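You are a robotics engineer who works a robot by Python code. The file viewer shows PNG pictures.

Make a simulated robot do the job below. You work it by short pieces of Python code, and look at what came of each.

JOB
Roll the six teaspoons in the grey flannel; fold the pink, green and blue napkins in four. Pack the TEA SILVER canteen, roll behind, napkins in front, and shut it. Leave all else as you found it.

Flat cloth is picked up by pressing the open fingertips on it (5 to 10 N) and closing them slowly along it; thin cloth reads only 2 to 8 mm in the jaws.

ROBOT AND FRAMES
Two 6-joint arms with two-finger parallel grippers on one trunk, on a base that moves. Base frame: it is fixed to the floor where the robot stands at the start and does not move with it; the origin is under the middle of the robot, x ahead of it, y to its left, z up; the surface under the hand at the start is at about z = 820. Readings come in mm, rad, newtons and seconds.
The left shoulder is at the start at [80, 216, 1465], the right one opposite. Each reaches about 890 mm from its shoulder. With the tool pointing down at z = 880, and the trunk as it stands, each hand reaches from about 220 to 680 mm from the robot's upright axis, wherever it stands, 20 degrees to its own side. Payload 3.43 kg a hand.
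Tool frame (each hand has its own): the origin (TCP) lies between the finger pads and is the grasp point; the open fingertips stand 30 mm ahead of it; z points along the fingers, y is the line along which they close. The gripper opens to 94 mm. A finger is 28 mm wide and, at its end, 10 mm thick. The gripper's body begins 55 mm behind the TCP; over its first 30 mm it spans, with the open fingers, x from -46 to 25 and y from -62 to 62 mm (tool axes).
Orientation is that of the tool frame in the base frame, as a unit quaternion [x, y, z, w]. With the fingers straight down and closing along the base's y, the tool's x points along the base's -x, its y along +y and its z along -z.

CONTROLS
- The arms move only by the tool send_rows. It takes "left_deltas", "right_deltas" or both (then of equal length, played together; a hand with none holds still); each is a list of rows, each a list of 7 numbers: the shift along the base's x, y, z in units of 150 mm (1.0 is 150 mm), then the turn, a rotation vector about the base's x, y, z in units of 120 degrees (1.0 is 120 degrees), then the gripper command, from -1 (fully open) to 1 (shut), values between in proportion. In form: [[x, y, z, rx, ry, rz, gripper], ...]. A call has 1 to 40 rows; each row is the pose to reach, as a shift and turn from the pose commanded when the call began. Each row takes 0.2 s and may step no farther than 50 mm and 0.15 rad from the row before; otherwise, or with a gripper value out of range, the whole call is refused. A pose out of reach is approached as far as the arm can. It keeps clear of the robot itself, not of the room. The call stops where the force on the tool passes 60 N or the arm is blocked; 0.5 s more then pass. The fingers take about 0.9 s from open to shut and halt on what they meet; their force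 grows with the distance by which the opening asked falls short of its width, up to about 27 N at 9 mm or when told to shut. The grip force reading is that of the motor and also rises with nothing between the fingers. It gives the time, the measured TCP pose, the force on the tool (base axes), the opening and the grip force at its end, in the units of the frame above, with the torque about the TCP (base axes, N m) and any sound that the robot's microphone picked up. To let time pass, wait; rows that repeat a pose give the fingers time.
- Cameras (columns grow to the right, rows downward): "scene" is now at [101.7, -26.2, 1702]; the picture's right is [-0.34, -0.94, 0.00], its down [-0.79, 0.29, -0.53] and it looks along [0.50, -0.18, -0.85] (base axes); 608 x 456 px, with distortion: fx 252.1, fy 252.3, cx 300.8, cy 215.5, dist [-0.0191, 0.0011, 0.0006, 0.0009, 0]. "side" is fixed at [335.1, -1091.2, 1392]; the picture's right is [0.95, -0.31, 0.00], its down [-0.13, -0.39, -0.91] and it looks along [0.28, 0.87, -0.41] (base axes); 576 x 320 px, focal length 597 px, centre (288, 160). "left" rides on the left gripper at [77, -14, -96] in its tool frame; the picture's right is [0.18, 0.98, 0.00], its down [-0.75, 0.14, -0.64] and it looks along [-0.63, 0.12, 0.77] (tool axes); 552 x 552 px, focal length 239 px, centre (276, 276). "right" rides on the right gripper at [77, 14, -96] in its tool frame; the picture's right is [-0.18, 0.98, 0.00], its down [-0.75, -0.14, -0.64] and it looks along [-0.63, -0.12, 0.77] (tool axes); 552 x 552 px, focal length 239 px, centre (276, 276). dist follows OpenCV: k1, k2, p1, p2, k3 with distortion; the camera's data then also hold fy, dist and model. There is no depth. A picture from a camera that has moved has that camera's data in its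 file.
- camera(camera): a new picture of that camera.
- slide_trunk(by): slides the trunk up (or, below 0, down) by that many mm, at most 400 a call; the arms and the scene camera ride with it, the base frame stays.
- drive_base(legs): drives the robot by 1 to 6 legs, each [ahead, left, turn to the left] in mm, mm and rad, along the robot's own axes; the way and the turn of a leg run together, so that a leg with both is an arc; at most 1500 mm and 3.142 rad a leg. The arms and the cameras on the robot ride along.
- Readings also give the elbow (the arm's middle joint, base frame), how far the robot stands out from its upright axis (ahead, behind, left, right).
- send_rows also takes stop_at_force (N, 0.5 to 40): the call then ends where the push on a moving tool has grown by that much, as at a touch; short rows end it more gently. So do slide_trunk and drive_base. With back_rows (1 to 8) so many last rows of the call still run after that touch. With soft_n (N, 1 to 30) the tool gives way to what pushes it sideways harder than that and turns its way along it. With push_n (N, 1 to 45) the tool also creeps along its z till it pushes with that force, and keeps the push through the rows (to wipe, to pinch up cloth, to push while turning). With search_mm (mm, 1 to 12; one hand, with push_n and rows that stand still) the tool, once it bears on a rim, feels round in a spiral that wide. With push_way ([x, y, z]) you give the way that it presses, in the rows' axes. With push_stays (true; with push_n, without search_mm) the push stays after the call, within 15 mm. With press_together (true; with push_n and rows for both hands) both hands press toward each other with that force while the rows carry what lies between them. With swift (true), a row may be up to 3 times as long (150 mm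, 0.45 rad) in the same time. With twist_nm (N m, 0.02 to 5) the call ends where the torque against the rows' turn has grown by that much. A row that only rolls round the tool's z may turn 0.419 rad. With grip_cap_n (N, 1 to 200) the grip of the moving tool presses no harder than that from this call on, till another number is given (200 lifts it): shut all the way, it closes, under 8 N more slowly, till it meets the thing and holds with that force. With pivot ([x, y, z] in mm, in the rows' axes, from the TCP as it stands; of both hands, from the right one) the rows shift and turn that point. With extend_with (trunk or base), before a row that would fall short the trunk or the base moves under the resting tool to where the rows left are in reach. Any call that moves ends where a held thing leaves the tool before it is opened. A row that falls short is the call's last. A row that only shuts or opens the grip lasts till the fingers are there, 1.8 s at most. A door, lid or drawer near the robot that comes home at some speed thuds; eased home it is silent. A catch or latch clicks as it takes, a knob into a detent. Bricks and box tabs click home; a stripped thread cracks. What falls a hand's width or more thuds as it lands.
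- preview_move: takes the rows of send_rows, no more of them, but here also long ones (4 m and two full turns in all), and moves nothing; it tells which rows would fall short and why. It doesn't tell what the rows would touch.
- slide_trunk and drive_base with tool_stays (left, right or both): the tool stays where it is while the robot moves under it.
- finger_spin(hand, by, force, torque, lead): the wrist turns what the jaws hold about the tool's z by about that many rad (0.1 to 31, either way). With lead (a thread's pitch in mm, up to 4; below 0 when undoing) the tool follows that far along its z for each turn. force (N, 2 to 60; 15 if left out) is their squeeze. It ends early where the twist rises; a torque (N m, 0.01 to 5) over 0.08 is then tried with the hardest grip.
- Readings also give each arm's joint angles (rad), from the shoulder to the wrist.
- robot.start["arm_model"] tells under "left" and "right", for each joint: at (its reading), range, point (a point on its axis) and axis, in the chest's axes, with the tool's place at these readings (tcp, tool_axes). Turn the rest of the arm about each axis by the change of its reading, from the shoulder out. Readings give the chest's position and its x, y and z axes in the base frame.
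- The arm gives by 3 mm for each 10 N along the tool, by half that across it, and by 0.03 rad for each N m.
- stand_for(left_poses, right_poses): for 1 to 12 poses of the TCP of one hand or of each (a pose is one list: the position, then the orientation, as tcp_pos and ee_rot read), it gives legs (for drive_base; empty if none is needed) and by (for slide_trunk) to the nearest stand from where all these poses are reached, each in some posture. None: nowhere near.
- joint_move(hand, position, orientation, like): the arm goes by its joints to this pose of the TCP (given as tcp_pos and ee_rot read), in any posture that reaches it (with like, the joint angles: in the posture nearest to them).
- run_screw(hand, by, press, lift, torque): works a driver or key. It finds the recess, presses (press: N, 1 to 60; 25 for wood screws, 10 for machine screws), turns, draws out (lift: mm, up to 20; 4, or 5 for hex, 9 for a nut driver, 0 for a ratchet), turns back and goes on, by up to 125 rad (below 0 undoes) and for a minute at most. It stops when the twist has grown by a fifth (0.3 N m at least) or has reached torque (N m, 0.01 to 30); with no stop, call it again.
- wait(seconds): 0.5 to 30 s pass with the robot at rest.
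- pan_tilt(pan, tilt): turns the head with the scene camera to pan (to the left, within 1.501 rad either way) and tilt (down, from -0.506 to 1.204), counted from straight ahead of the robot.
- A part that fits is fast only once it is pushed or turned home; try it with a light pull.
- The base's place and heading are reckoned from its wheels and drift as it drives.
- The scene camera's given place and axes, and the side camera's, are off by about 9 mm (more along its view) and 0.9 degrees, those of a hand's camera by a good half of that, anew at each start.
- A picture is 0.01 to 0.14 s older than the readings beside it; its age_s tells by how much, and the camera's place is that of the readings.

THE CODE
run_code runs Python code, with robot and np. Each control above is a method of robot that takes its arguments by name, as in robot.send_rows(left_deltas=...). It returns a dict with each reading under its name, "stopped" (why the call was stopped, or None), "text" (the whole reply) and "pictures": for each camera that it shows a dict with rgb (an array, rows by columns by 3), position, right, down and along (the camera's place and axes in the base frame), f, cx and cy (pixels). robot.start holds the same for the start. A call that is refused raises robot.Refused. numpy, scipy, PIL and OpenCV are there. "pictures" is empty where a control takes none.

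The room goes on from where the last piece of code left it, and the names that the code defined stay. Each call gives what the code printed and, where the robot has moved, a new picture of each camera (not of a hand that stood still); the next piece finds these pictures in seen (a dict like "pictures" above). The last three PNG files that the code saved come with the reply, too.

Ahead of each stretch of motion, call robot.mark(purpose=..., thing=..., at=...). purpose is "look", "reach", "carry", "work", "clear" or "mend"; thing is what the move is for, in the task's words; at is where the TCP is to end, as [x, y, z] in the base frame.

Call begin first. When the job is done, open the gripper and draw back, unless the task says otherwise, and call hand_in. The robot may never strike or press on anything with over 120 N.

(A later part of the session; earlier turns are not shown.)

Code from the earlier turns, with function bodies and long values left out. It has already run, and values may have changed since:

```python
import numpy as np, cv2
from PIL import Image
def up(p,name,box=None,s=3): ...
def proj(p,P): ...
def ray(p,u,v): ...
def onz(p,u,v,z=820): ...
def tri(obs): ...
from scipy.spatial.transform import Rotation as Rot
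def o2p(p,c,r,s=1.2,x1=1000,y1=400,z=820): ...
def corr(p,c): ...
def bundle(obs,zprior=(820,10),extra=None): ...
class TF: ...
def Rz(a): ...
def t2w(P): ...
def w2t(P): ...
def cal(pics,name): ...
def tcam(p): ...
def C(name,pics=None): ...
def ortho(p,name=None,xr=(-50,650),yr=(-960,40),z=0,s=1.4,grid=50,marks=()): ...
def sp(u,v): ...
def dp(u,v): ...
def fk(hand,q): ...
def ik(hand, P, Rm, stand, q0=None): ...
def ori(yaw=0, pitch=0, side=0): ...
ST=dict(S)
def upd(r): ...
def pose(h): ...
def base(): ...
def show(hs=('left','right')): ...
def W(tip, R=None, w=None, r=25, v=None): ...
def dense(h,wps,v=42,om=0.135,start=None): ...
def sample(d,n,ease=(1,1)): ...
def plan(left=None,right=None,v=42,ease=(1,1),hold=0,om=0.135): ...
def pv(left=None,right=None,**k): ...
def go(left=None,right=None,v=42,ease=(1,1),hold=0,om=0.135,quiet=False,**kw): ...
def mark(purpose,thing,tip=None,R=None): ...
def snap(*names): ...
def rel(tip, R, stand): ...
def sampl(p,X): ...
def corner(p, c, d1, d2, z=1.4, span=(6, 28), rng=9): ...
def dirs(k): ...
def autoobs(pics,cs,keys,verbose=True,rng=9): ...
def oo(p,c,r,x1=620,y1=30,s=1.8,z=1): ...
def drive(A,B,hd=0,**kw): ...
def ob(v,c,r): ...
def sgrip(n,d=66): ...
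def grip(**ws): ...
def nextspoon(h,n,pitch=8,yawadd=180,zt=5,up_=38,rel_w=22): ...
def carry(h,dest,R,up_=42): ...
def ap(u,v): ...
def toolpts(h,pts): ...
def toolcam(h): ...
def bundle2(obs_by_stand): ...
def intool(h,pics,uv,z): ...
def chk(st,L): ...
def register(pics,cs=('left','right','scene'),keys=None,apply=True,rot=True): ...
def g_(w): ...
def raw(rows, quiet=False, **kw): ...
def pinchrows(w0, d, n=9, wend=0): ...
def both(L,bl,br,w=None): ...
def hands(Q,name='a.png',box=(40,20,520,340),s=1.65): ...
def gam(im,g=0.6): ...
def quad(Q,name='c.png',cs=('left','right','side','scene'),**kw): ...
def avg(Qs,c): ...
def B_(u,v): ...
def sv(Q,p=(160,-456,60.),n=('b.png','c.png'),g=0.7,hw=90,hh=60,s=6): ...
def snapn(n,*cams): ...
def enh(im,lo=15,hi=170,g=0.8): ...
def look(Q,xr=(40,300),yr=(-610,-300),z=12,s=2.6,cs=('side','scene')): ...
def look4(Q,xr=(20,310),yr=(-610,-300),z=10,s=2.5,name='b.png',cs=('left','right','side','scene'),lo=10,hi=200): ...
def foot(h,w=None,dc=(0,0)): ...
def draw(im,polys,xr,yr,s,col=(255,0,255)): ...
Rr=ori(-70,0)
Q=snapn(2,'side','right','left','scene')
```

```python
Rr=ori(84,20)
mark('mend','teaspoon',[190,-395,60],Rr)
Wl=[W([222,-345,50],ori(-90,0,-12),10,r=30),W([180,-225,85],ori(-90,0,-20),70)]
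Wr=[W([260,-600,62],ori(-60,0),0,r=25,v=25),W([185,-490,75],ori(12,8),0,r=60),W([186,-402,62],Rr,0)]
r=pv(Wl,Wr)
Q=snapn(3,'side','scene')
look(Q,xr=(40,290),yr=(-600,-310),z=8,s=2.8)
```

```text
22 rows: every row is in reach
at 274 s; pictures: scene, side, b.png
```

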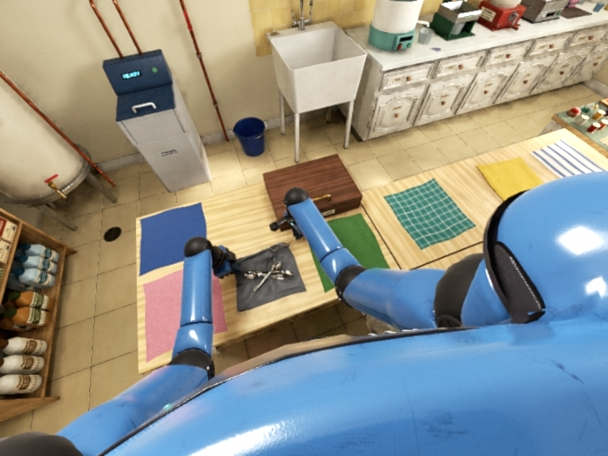

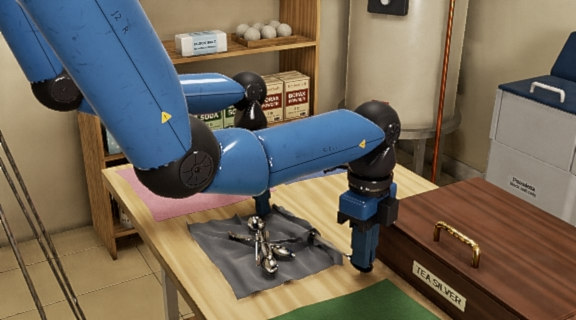

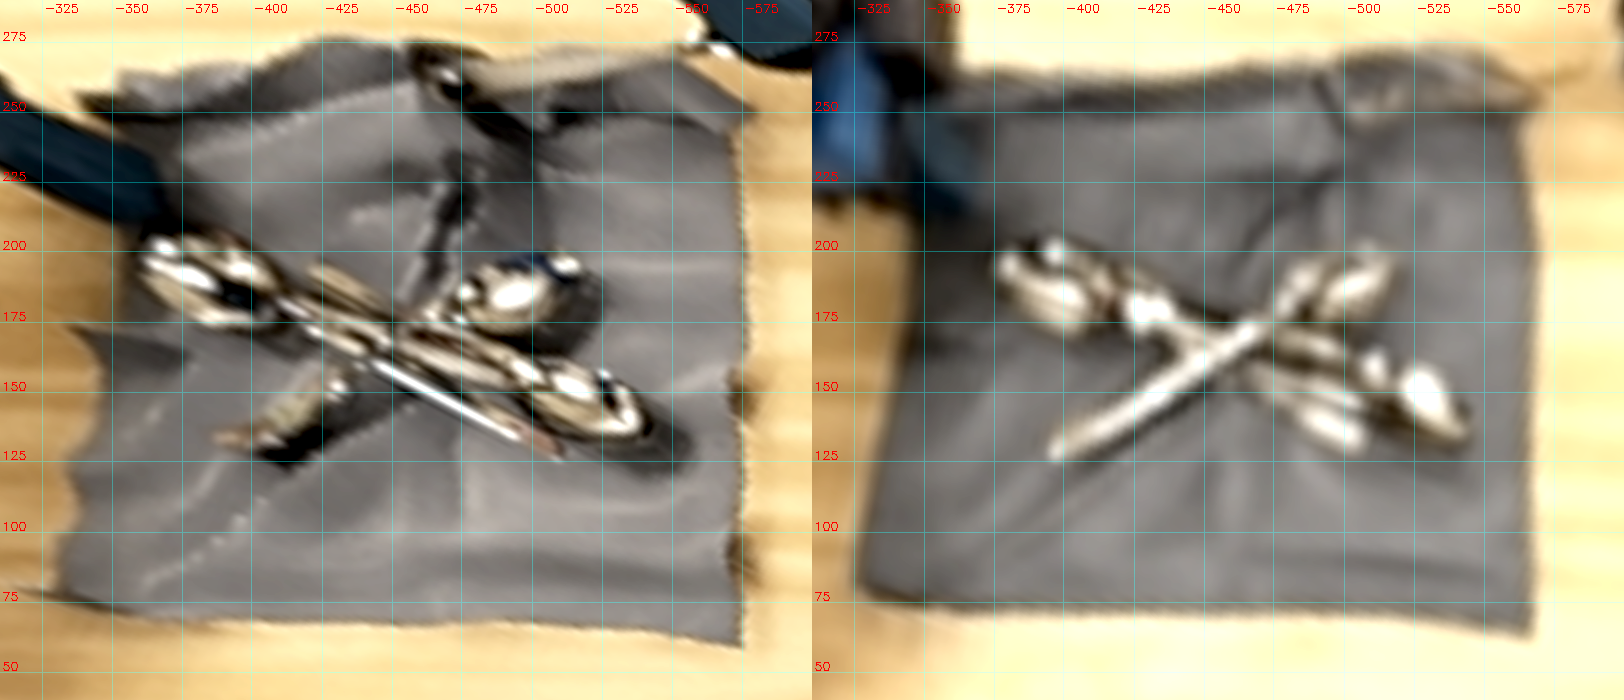

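```python
def ori2(yaw,tilt):
    # tilt about the tool's x; >0: fingers point toward the tool's -y at yaw (far side for yaw 90)
    return ori(yaw)@Rot.from_rotvec([np.radians(tilt),0,0]).as_matrix()
print(ori2(65,35)[:,2],ori2(65,35)[:,0])
Rr=ori2(65,35)
mark('mend','teaspoon',[183,-392,52],Rr)
Wl=[W([222,-345,50],ori(-90,0,-12),10,r=30),W([230,-235,70],ori(-90,0,-25),30)]
Wr=[W([270,-618,50],ori(-68,0),0,r=18,v=20),W([200,-500,72],ori2(0,15),0,r=60),W([183,-394,54],Rr,0)]
r=pv(Wl,Wr)
if 'every row' in r['text']:
    r=go(Wl,Wr)
    Q=snapn(3,'side','right','scene','left')
    look4(Q,xr=(100,280),yr=(-590,-330),s=3.0,z=15)
    hands(Q,box=(100,60,450,340),s=2.3)
    up(enh(Q['side']['rgb'],10,170),'c.png',(200,185,350,290),7)
```

```text
[ 0.52  -0.242 -0.819] [-0.423 -0.906  0.   ]
21 rows: every row is in reach
["left joints allow a turn about the tool's z of: [1.222, -4.712]", "right joints allow a turn about the tool's z of: [3.142, -2.793]"]
left tcp [ 228.1 -222.3   92.2] tip [ 228.2 -234.9   65. ] z [ 0.   -0.42 -0.91] x [-0.01  0.91 -0.42] w 28.9 gf 0.1 F [-0.9  0.2 -0.4] q [ 0.24  0.19  0.    1.47  0.43 -1.75 -1.75]
right tcp [ 167.3 -386.6   78.9] tip [ 182.9 -393.7   54.3] z [ 0.52 -0.24 -0.82] x [-0.42 -0.91 -0.  ] w 6.5 gf 27.3 F [ 0.5 -1.8 -0.7] q [-0.93  0.16  0.    1.41 -0.6  -1.45 -0.17]
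base [-266.56  -456.484   -0.007   -9.7  ] t 279.0 stopped None
at 279 s; pictures: scene, right, left, side, b.png, a.png, c.png
```

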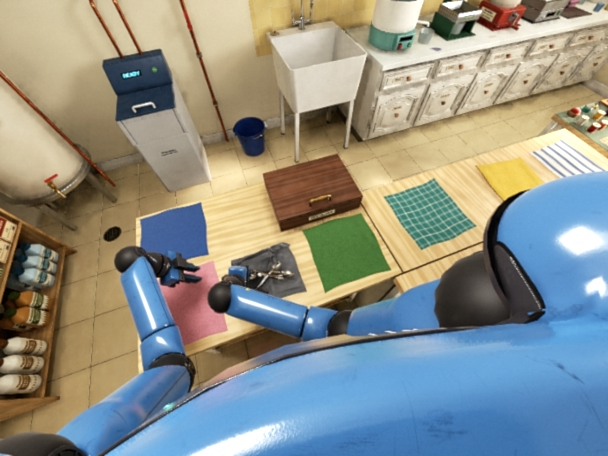

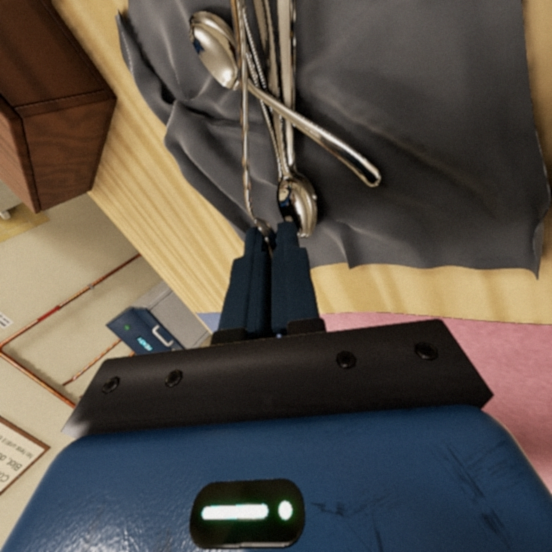

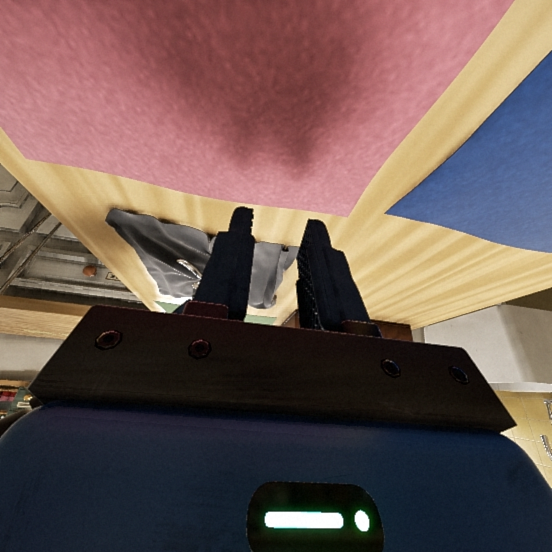

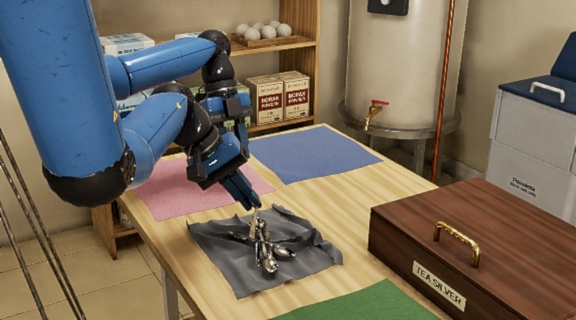

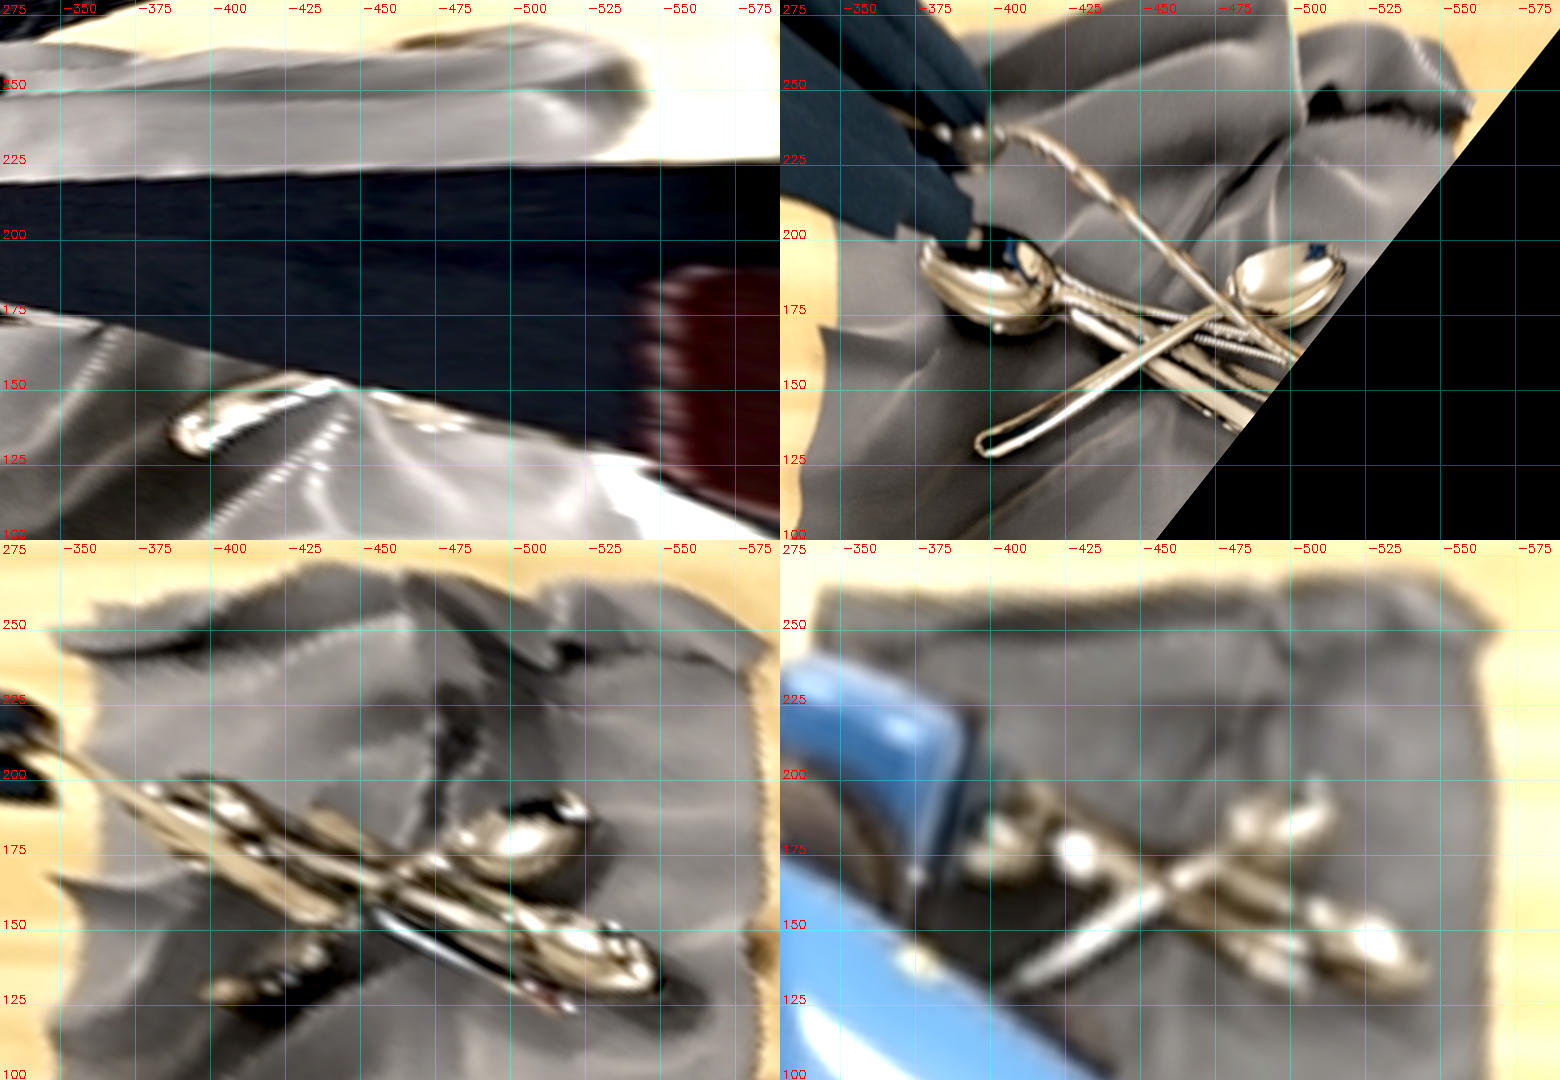

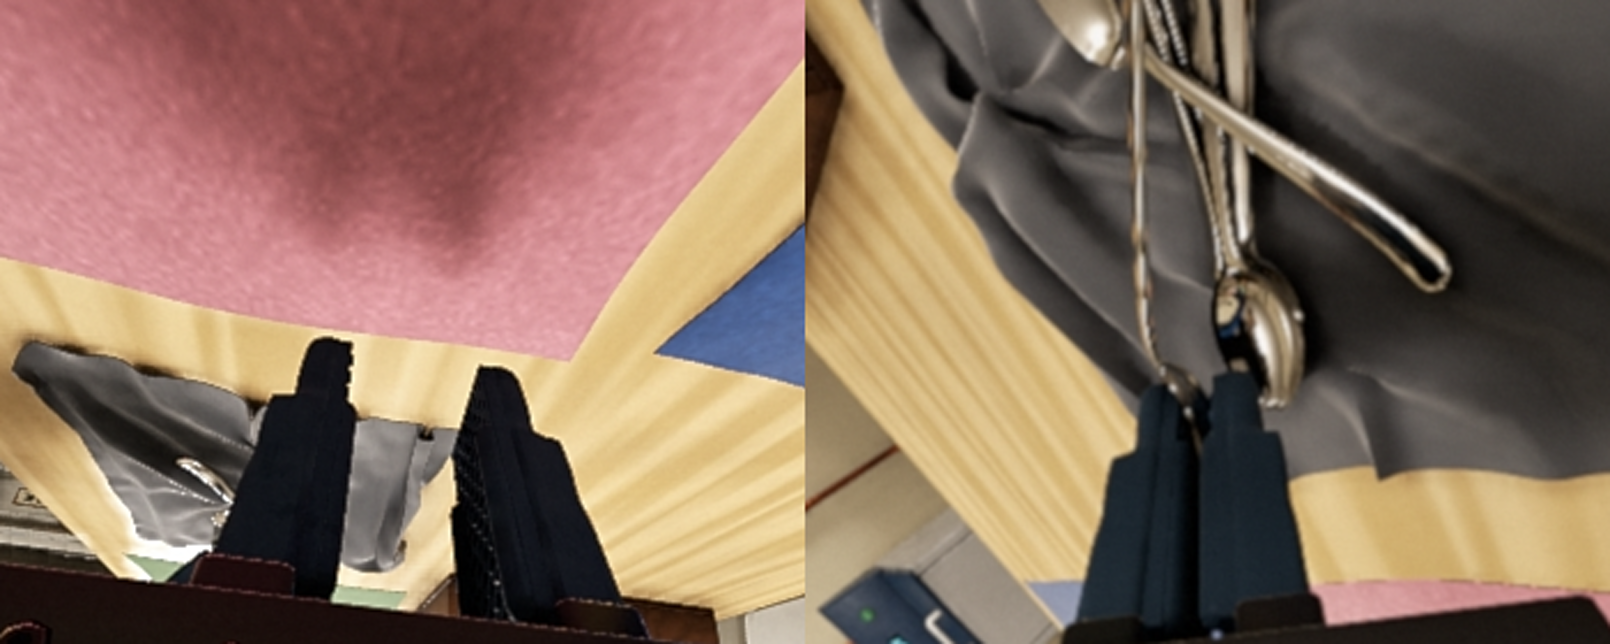

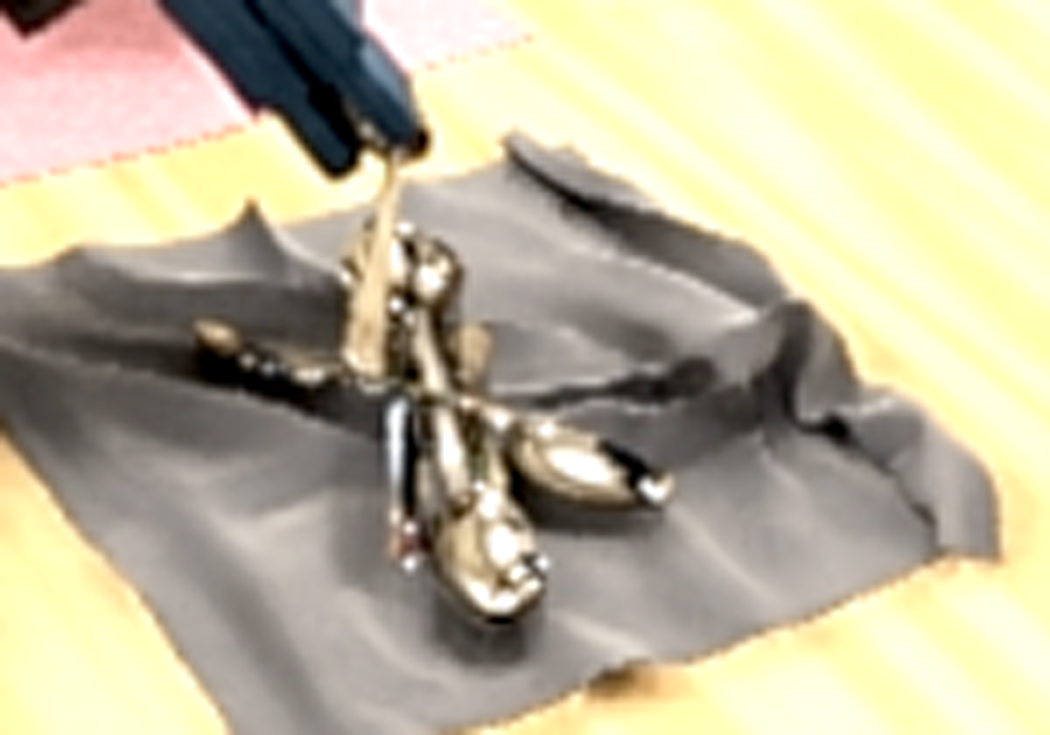

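```python
Rr=ori2(0,35)
mark('mend','teaspoon',[280,-596,12.5],Rr)
Wr=[W([215,-480,70],ori2(35,35),0,r=60),W([280,-596,48],Rr,0,r=22),W([280,-596,12.5],Rr,0,v=16)]
r=pv(None,Wr)
if 'every row' in r['text']:
    r=go(None,Wr)
    Q=snapn(2,'side','right')
    up(enh(Q['right']['rgb'],5,220),'a.png',(130,0,420,300),3)
    up(enh(Q['side']['rgb'],10,200),'c.png',(260,200,400,300),7)
```

```text
12 rows: every row is in reach
["right joints allow a turn about the tool's z of: [2.443, -3.491]"]
right tcp [ 280.8 -579.    37.3] tip [ 280.8 -596.3   12.8] z [-0.   -0.58 -0.82] x [-1. -0.  0.] w 6.5 gf 27.7 F [ 1.1  0.7 -0.2] q [-0.42  0.56  0.    0.66 -0.56 -1.51  0.53]
base [-266.56  -456.484   -0.007   -9.7  ] t 281.8 stopped None
at 282 s; pictures: scene, right, side, a.png, c.png
```

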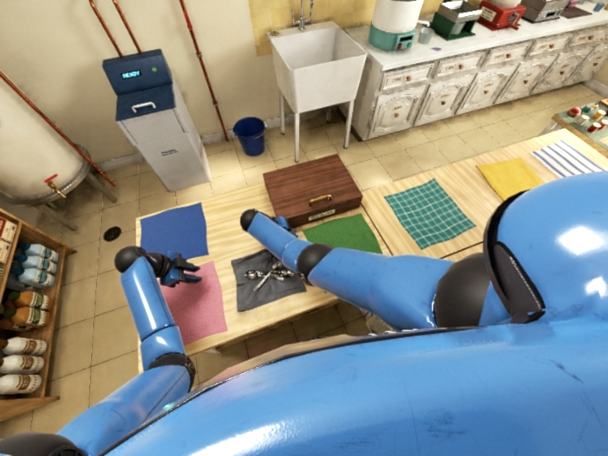

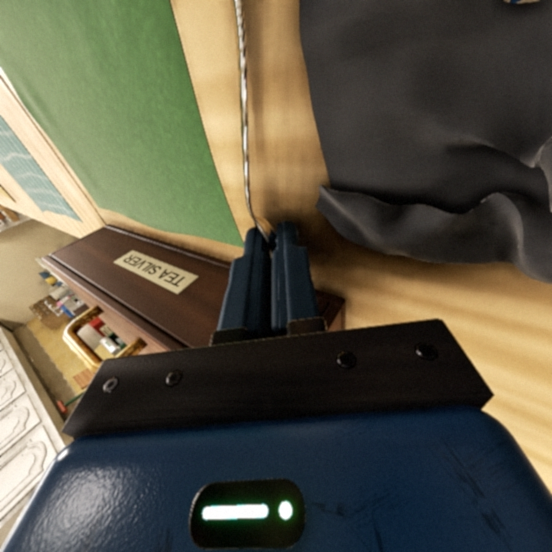

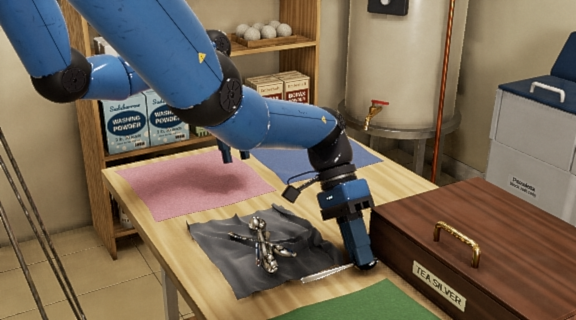

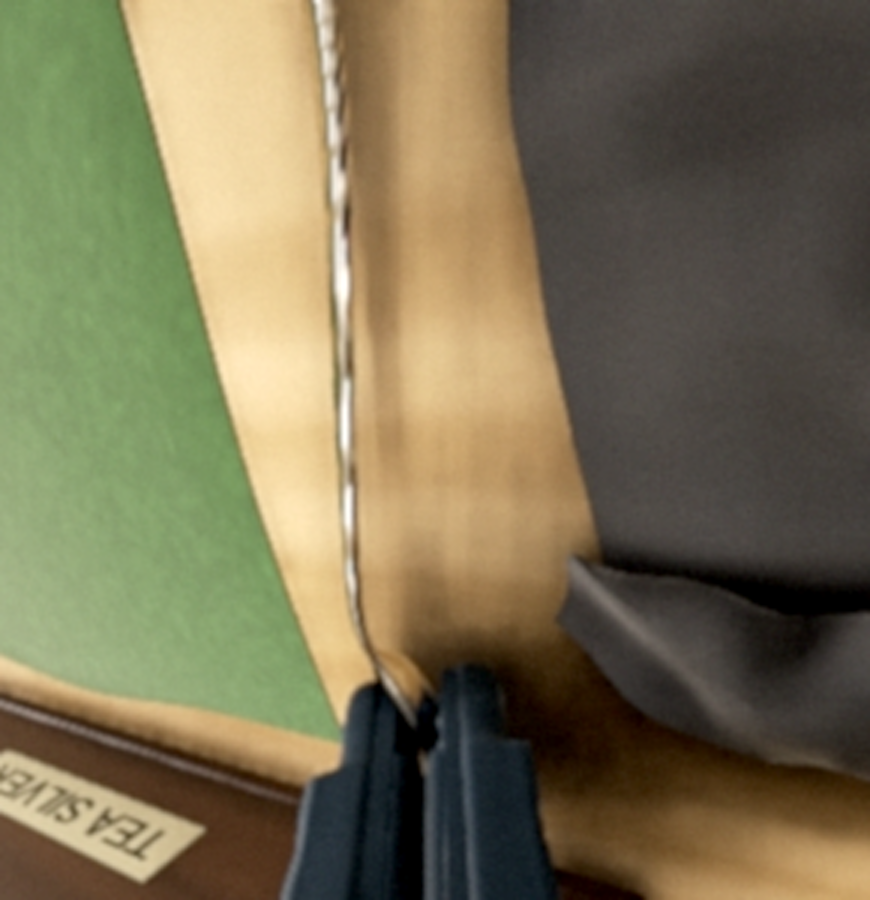

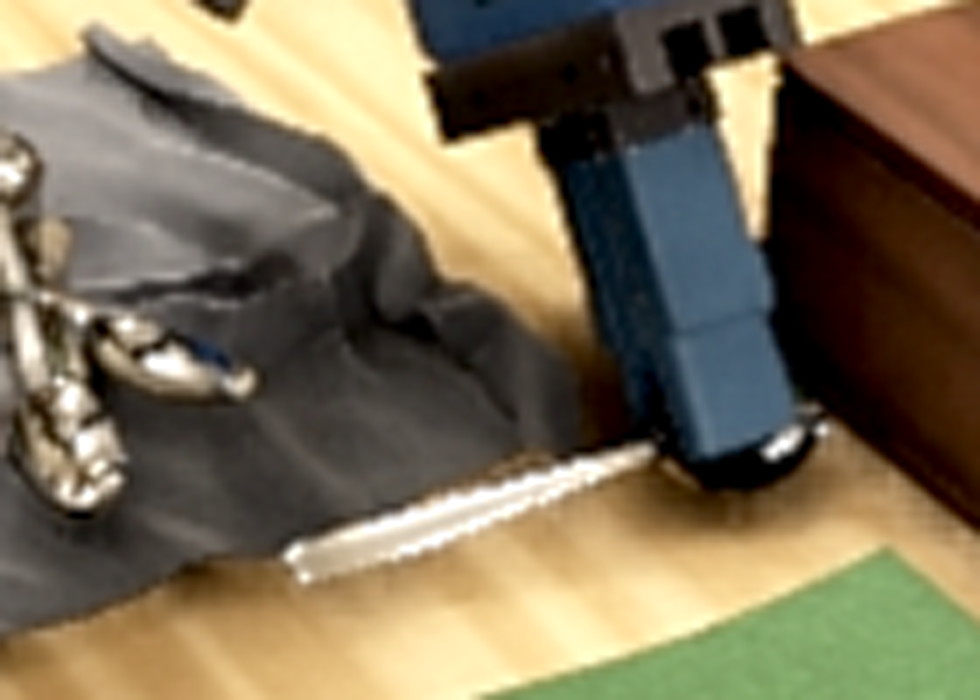

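```python
r=grip(right=18)
Rr=ori(119,0)
mark('mend','teaspoon',[145,-424,6],Rr)
Wr=[W([278,-574,45],ori2(5,30),18,r=20,v=25),W([190,-490,70],ori2(65,10),20,r=50),W([146,-426,50],Rr,20)]
r=go(None,Wr)
Q=snapn(3,'side','right','scene')
xr=(100,230);yr=(-560,-360);s=4.2
ims=[draw(enh(ortho(C('right',Q),None,xr,yr,z,s,25),5,200).copy(),foot('right'),xr,yr,s) for z in(8,16)]
Image.fromarray(np.hstack(ims)).save('b.png')
up(enh(Q['right']['rgb'],5,220),'a.png',(130,0,420,320),3)
up(enh(Q['side']['rgb'],10,200),'c.png',(210,190,400,300),6)
```

```text
['left_mean force: [-0.9, 0.1, 0.05]', 'right_mean force: [0.87, 0.36, 0.82]']
right tcp [ 280.  -578.9   37.5] tip [ 280.  -596.2   13. ] z [-0.   -0.58 -0.82] x [-1. -0.  0.] w 17.2 gf 0.0 F [ 1.  -0.   1.9] q [-0.42  0.56  0.    0.66 -0.56 -1.51  0.54]
base [-266.56  -456.484   -0.007   -9.6  ] t 282.5 stopped None
["right joints allow a turn about the tool's z of: [4.363, -1.571]"]
right tcp [ 146.4 -426.1   79.7] tip [ 146.3 -426.2   49.7] z [-0. -0. -1.] x [ 0.48 -0.88 -0.  ] w 20.5 gf 0.0 F [ 0.6 -1.8  0.2] q [-0.63  0.16  0.    1.54  0.   -1.7  -1.44]
base [-266.56  -456.484   -0.007   -9.7  ] t 286.8 stopped None
at 287 s; pictures: scene, right, side, b.png, a.png, c.png
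```

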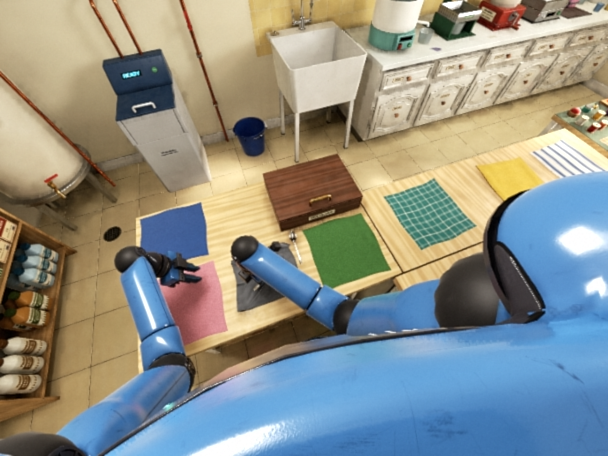

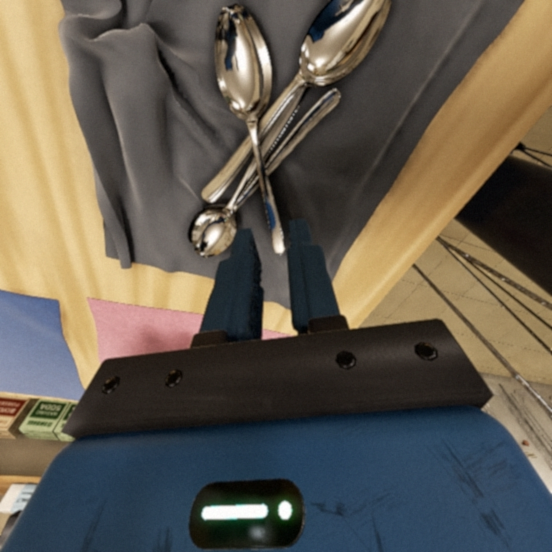

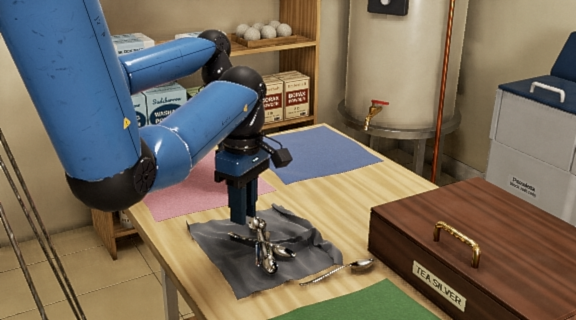

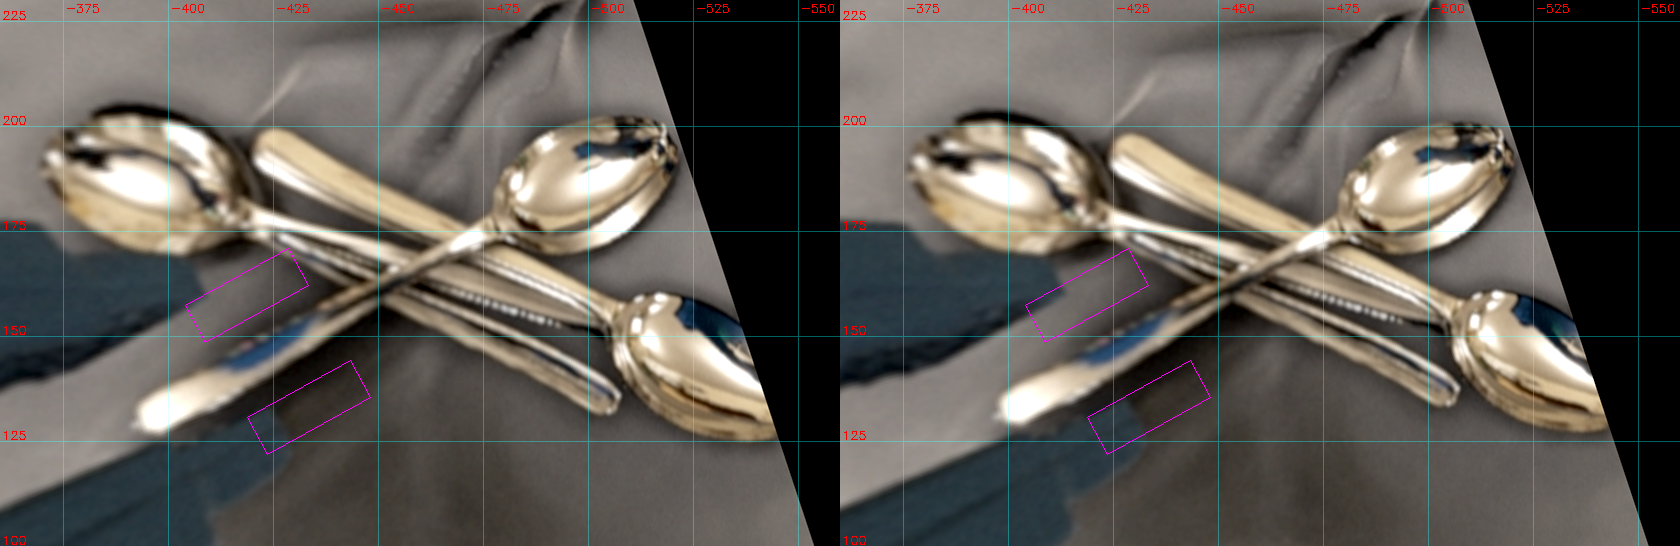

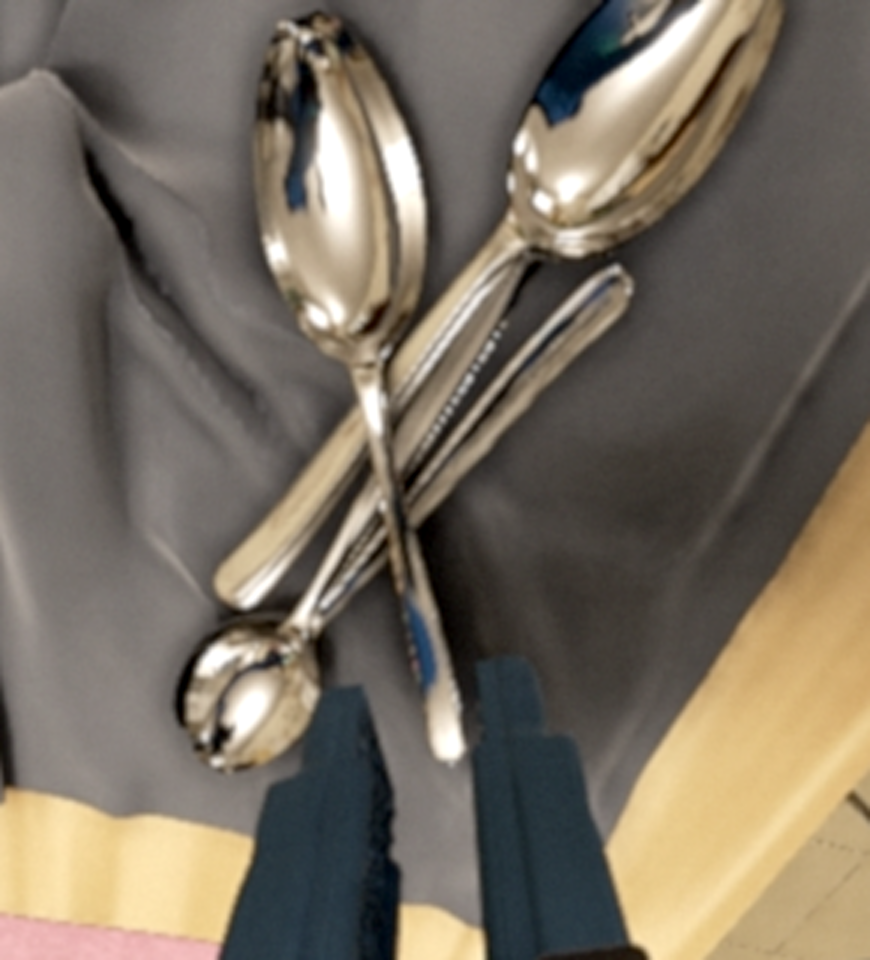

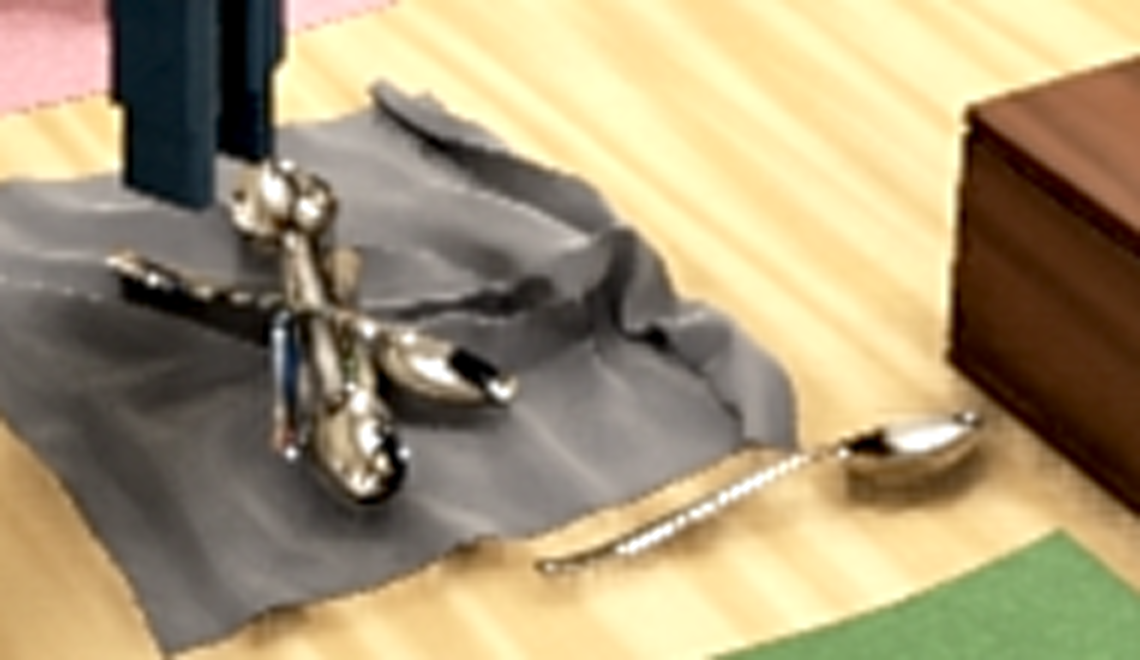

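```python
r=go(None,[W([146,-424.5,8],Rr,19)],v=18,quiet=True)
r=grip(right=0)
if ST['right_width']>1.5:
    mark('mend','teaspoon',[143,-613,8],ori(0))
    Wr=[W([146,-425,42],ori(115),0,r=18,v=20),W([140,-530,52],ori(55),0,r=50),W([143,-613,34],ori(0),0)]
    r=go(None,Wr)
Q=snapn(3,'side','right','scene')
up(enh(Q['right']['rgb'],5,220),'a.png',(130,0,420,320),3)
up(enh(Q['side']['rgb'],10,200),'c.png',(210,200,400,320),6)
look4(Q,xr=(10,320),yr=(-660,-500),s=3.0,z=8,cs=('right','side','scene'))
```

```text
["right joints allow a turn about the tool's z of: [4.363, -1.571]"]
['left_mean force: [-1.04, -0.44, -0.01]', 'right_mean force: [0.11, 0.9, 1.17]']
right tcp [ 145.7 -424.2   38.1] tip [ 145.7 -424.     8.1] z [ 0.    0.01 -1.  ] x [ 0.49 -0.87 -0.01] w 7.8 gf 27.5 F [0.7 0.8 1.4] q [-0.63  0.16  0.    1.4   0.   -1.56 -1.45]
base [-266.56  -456.484   -0.007   -9.7  ] t 288.9 stopped None
["right joints allow a turn about the tool's z of: [2.793, -3.142]"]
right tcp [ 143.4 -613.4   63.7] tip [ 143.2 -613.3   33.7] z [-0.01  0.   -1.  ] x [-1.   -0.    0.01] w 7.8 gf 26.8 F [ 1.1  1.  -0.2] q [-0.17 -0.06  0.    1.74  0.   -1.68  0.16]
base [-266.56  -456.484   -0.007   -9.7  ] t 292.9 stopped None
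at 293 s; pictures: scene, right, side, a.png, c.png, b.png
```

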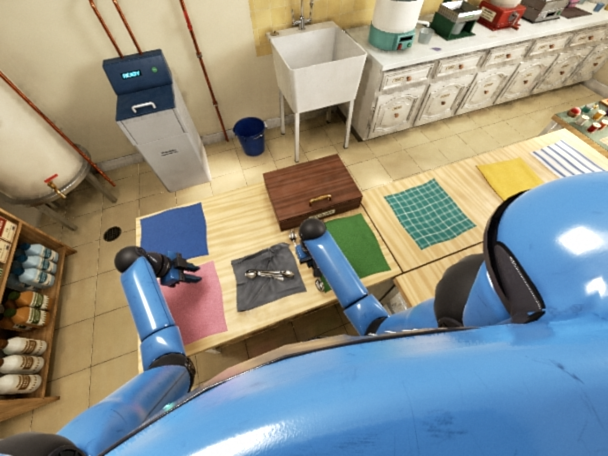

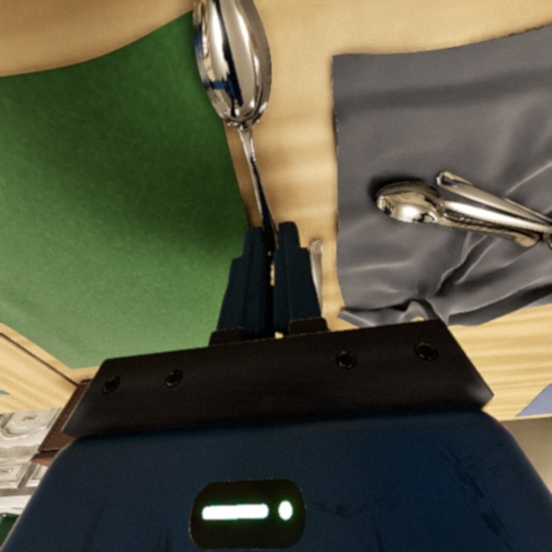

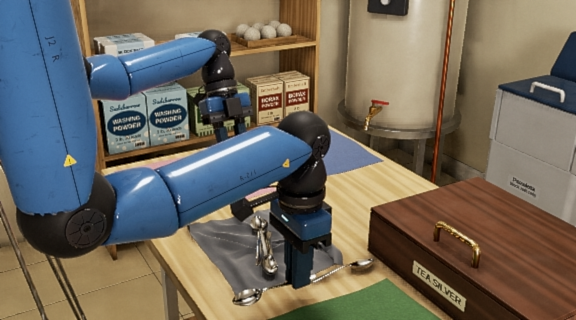

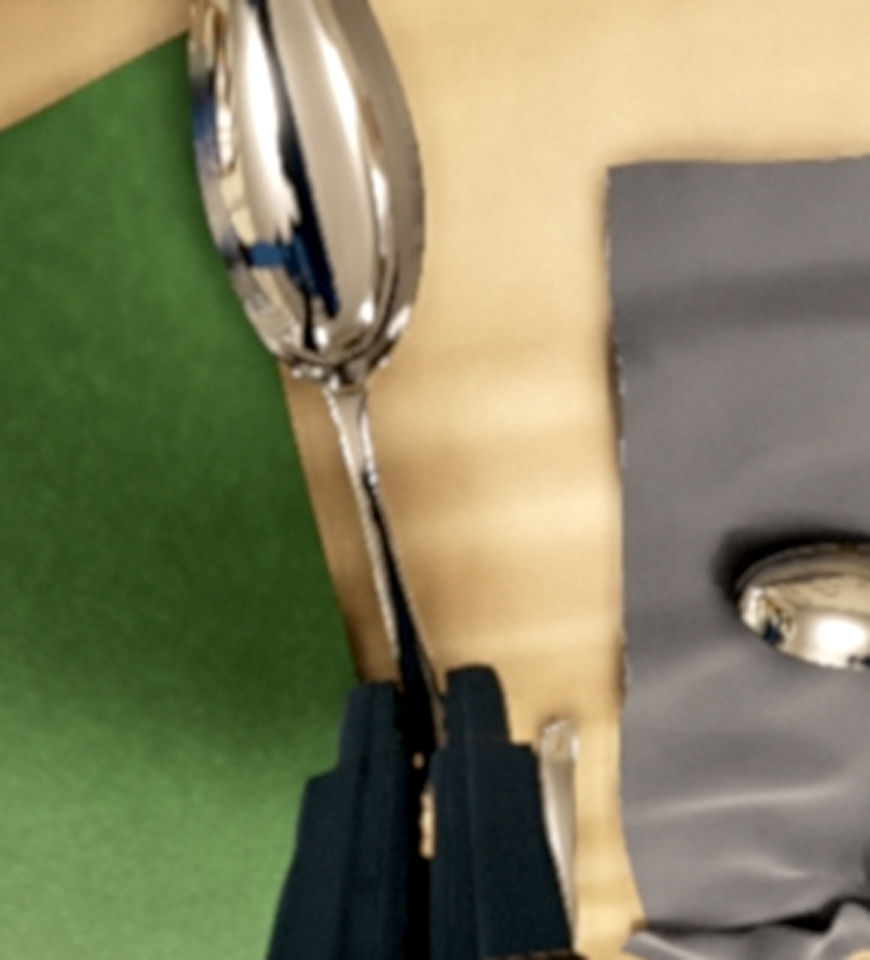

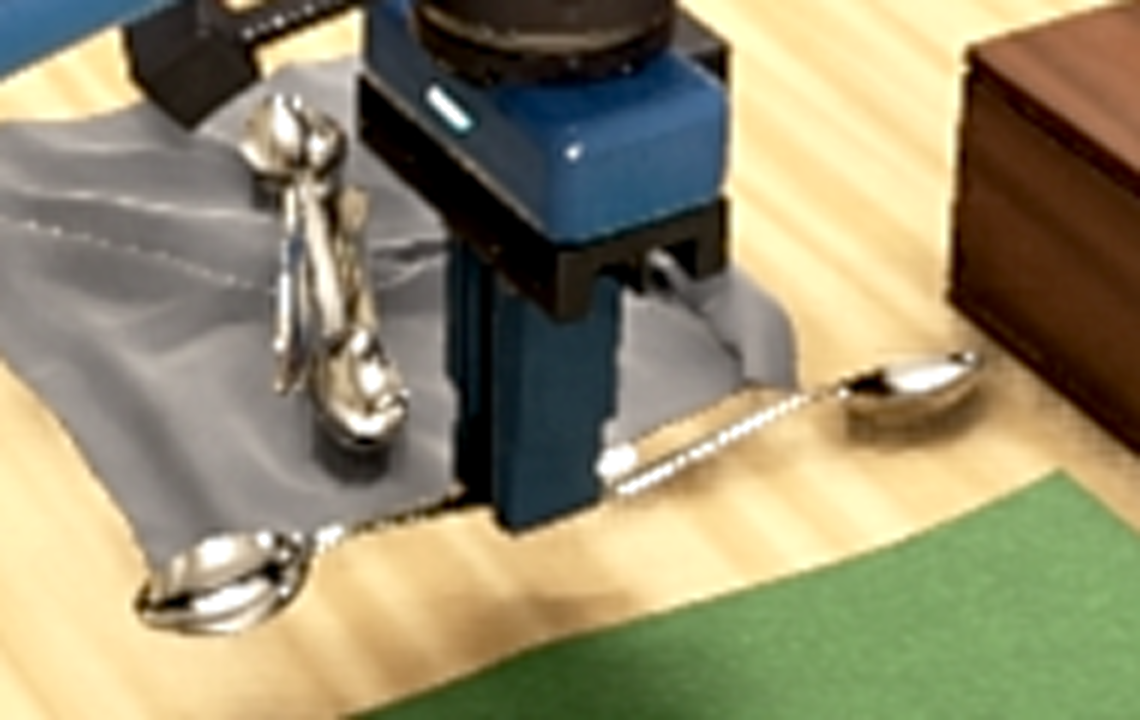

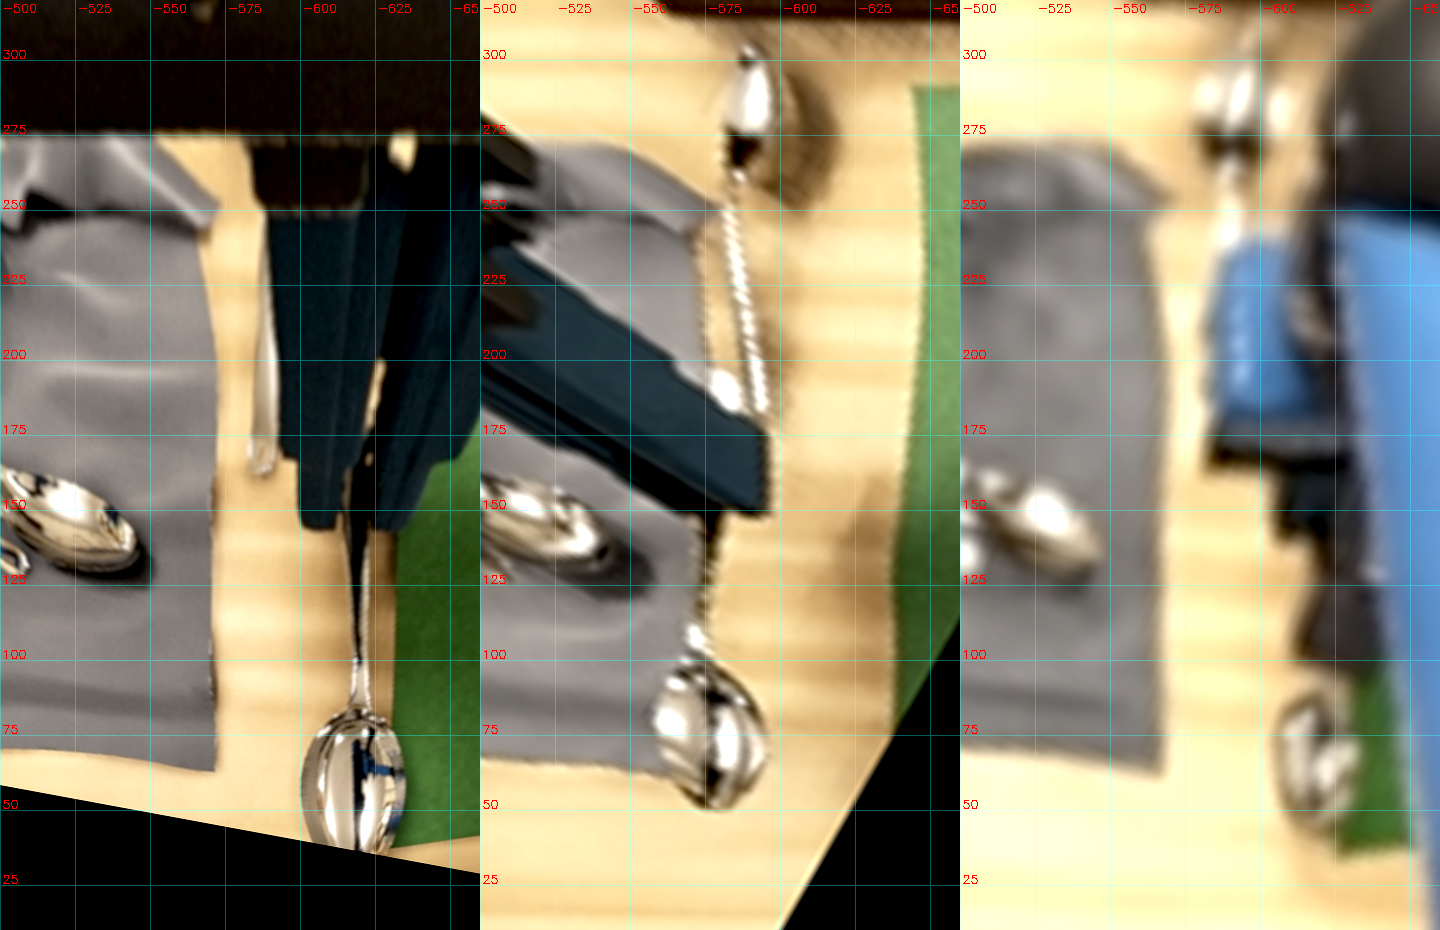

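```python
r=go(None,[W([143,-611,12],ori(0),0)],v=14,quiet=True)
r=go(None,[W([143,-611,3],ori(0),0)],stop_at_force=5)
r=grip(right=18)
Rr=ori(63,0)
mark('mend','teaspoons',[142,-530,6],Rr)
r=go(None,[W([143,-610,40],ori(5),20,r=20,v=25),W([146,-521,50],Rr,40)])
Q=snapn(3,'side','right','scene')
xr=(90,220);yr=(-640,-440);s=4.2
ims=[draw(enh(ortho(C('right',Q),None,xr,yr,z,s,25),5,200).copy(),foot('right'),xr,yr,s) for z in(8,18)]
Image.fromarray(np.hstack(ims)).save('b.png')
up(enh(Q['right']['rgb'],5,220),'a.png',(130,0,420,320),3)
up(enh(Q['side']['rgb'],10,200),'c.png',(210,200,400,320),6)
```

```text
["right joints allow a turn about the tool's z of: [2.793, -3.142]"]
["right joints allow a turn about the tool's z of: [2.793, -3.142]"]
right tcp [ 142.8 -611.    33.6] tip [ 142.8 -611.     3.6] z [-0. -0. -1.] x [-1. -0.  0.] w 7.8 gf 27.3 F [ 1.8 -0.8  0.3] q [-0.18 -0.06  0.    1.64 -0.   -1.58  0.17]
base [-266.56  -456.484   -0.007   -9.7  ] t 294.5 stopped None
['left_mean force: [-1.1, -0.39, 0.0]', 'right_mean force: [2.16, -0.05, 0.41]']
right tcp [ 143.1 -610.9   33.3] tip [ 143.1 -611.     3.3] z [-0. -0. -1.] x [-1. -0.  0.] w 17.7 gf 0.1 F [ 2.4 -0.3  0.4] q [-0.18 -0.06  0.    1.64 -0.   -1.58  0.17]
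base [-266.56  -456.484   -0.007   -9.7  ] t 295.3 stopped None
["right joints allow a turn about the tool's z of: [3.665, -2.269]"]
right tcp [ 145.8 -521.    80.1] tip [ 145.8 -520.9   50.1] z [-0.  0. -1.] x [-0.46 -0.89  0.  ] w 40.8 gf 0.0 F [0.2 0.7 1. ] q [-0.42  0.02  0.    1.7   0.   -1.72 -0.68]
base [-266.56  -456.484   -0.007   -9.7  ] t 298.3 stopped None
at 298 s; pictures: scene, right, side, b.png, a.png, c.png
```

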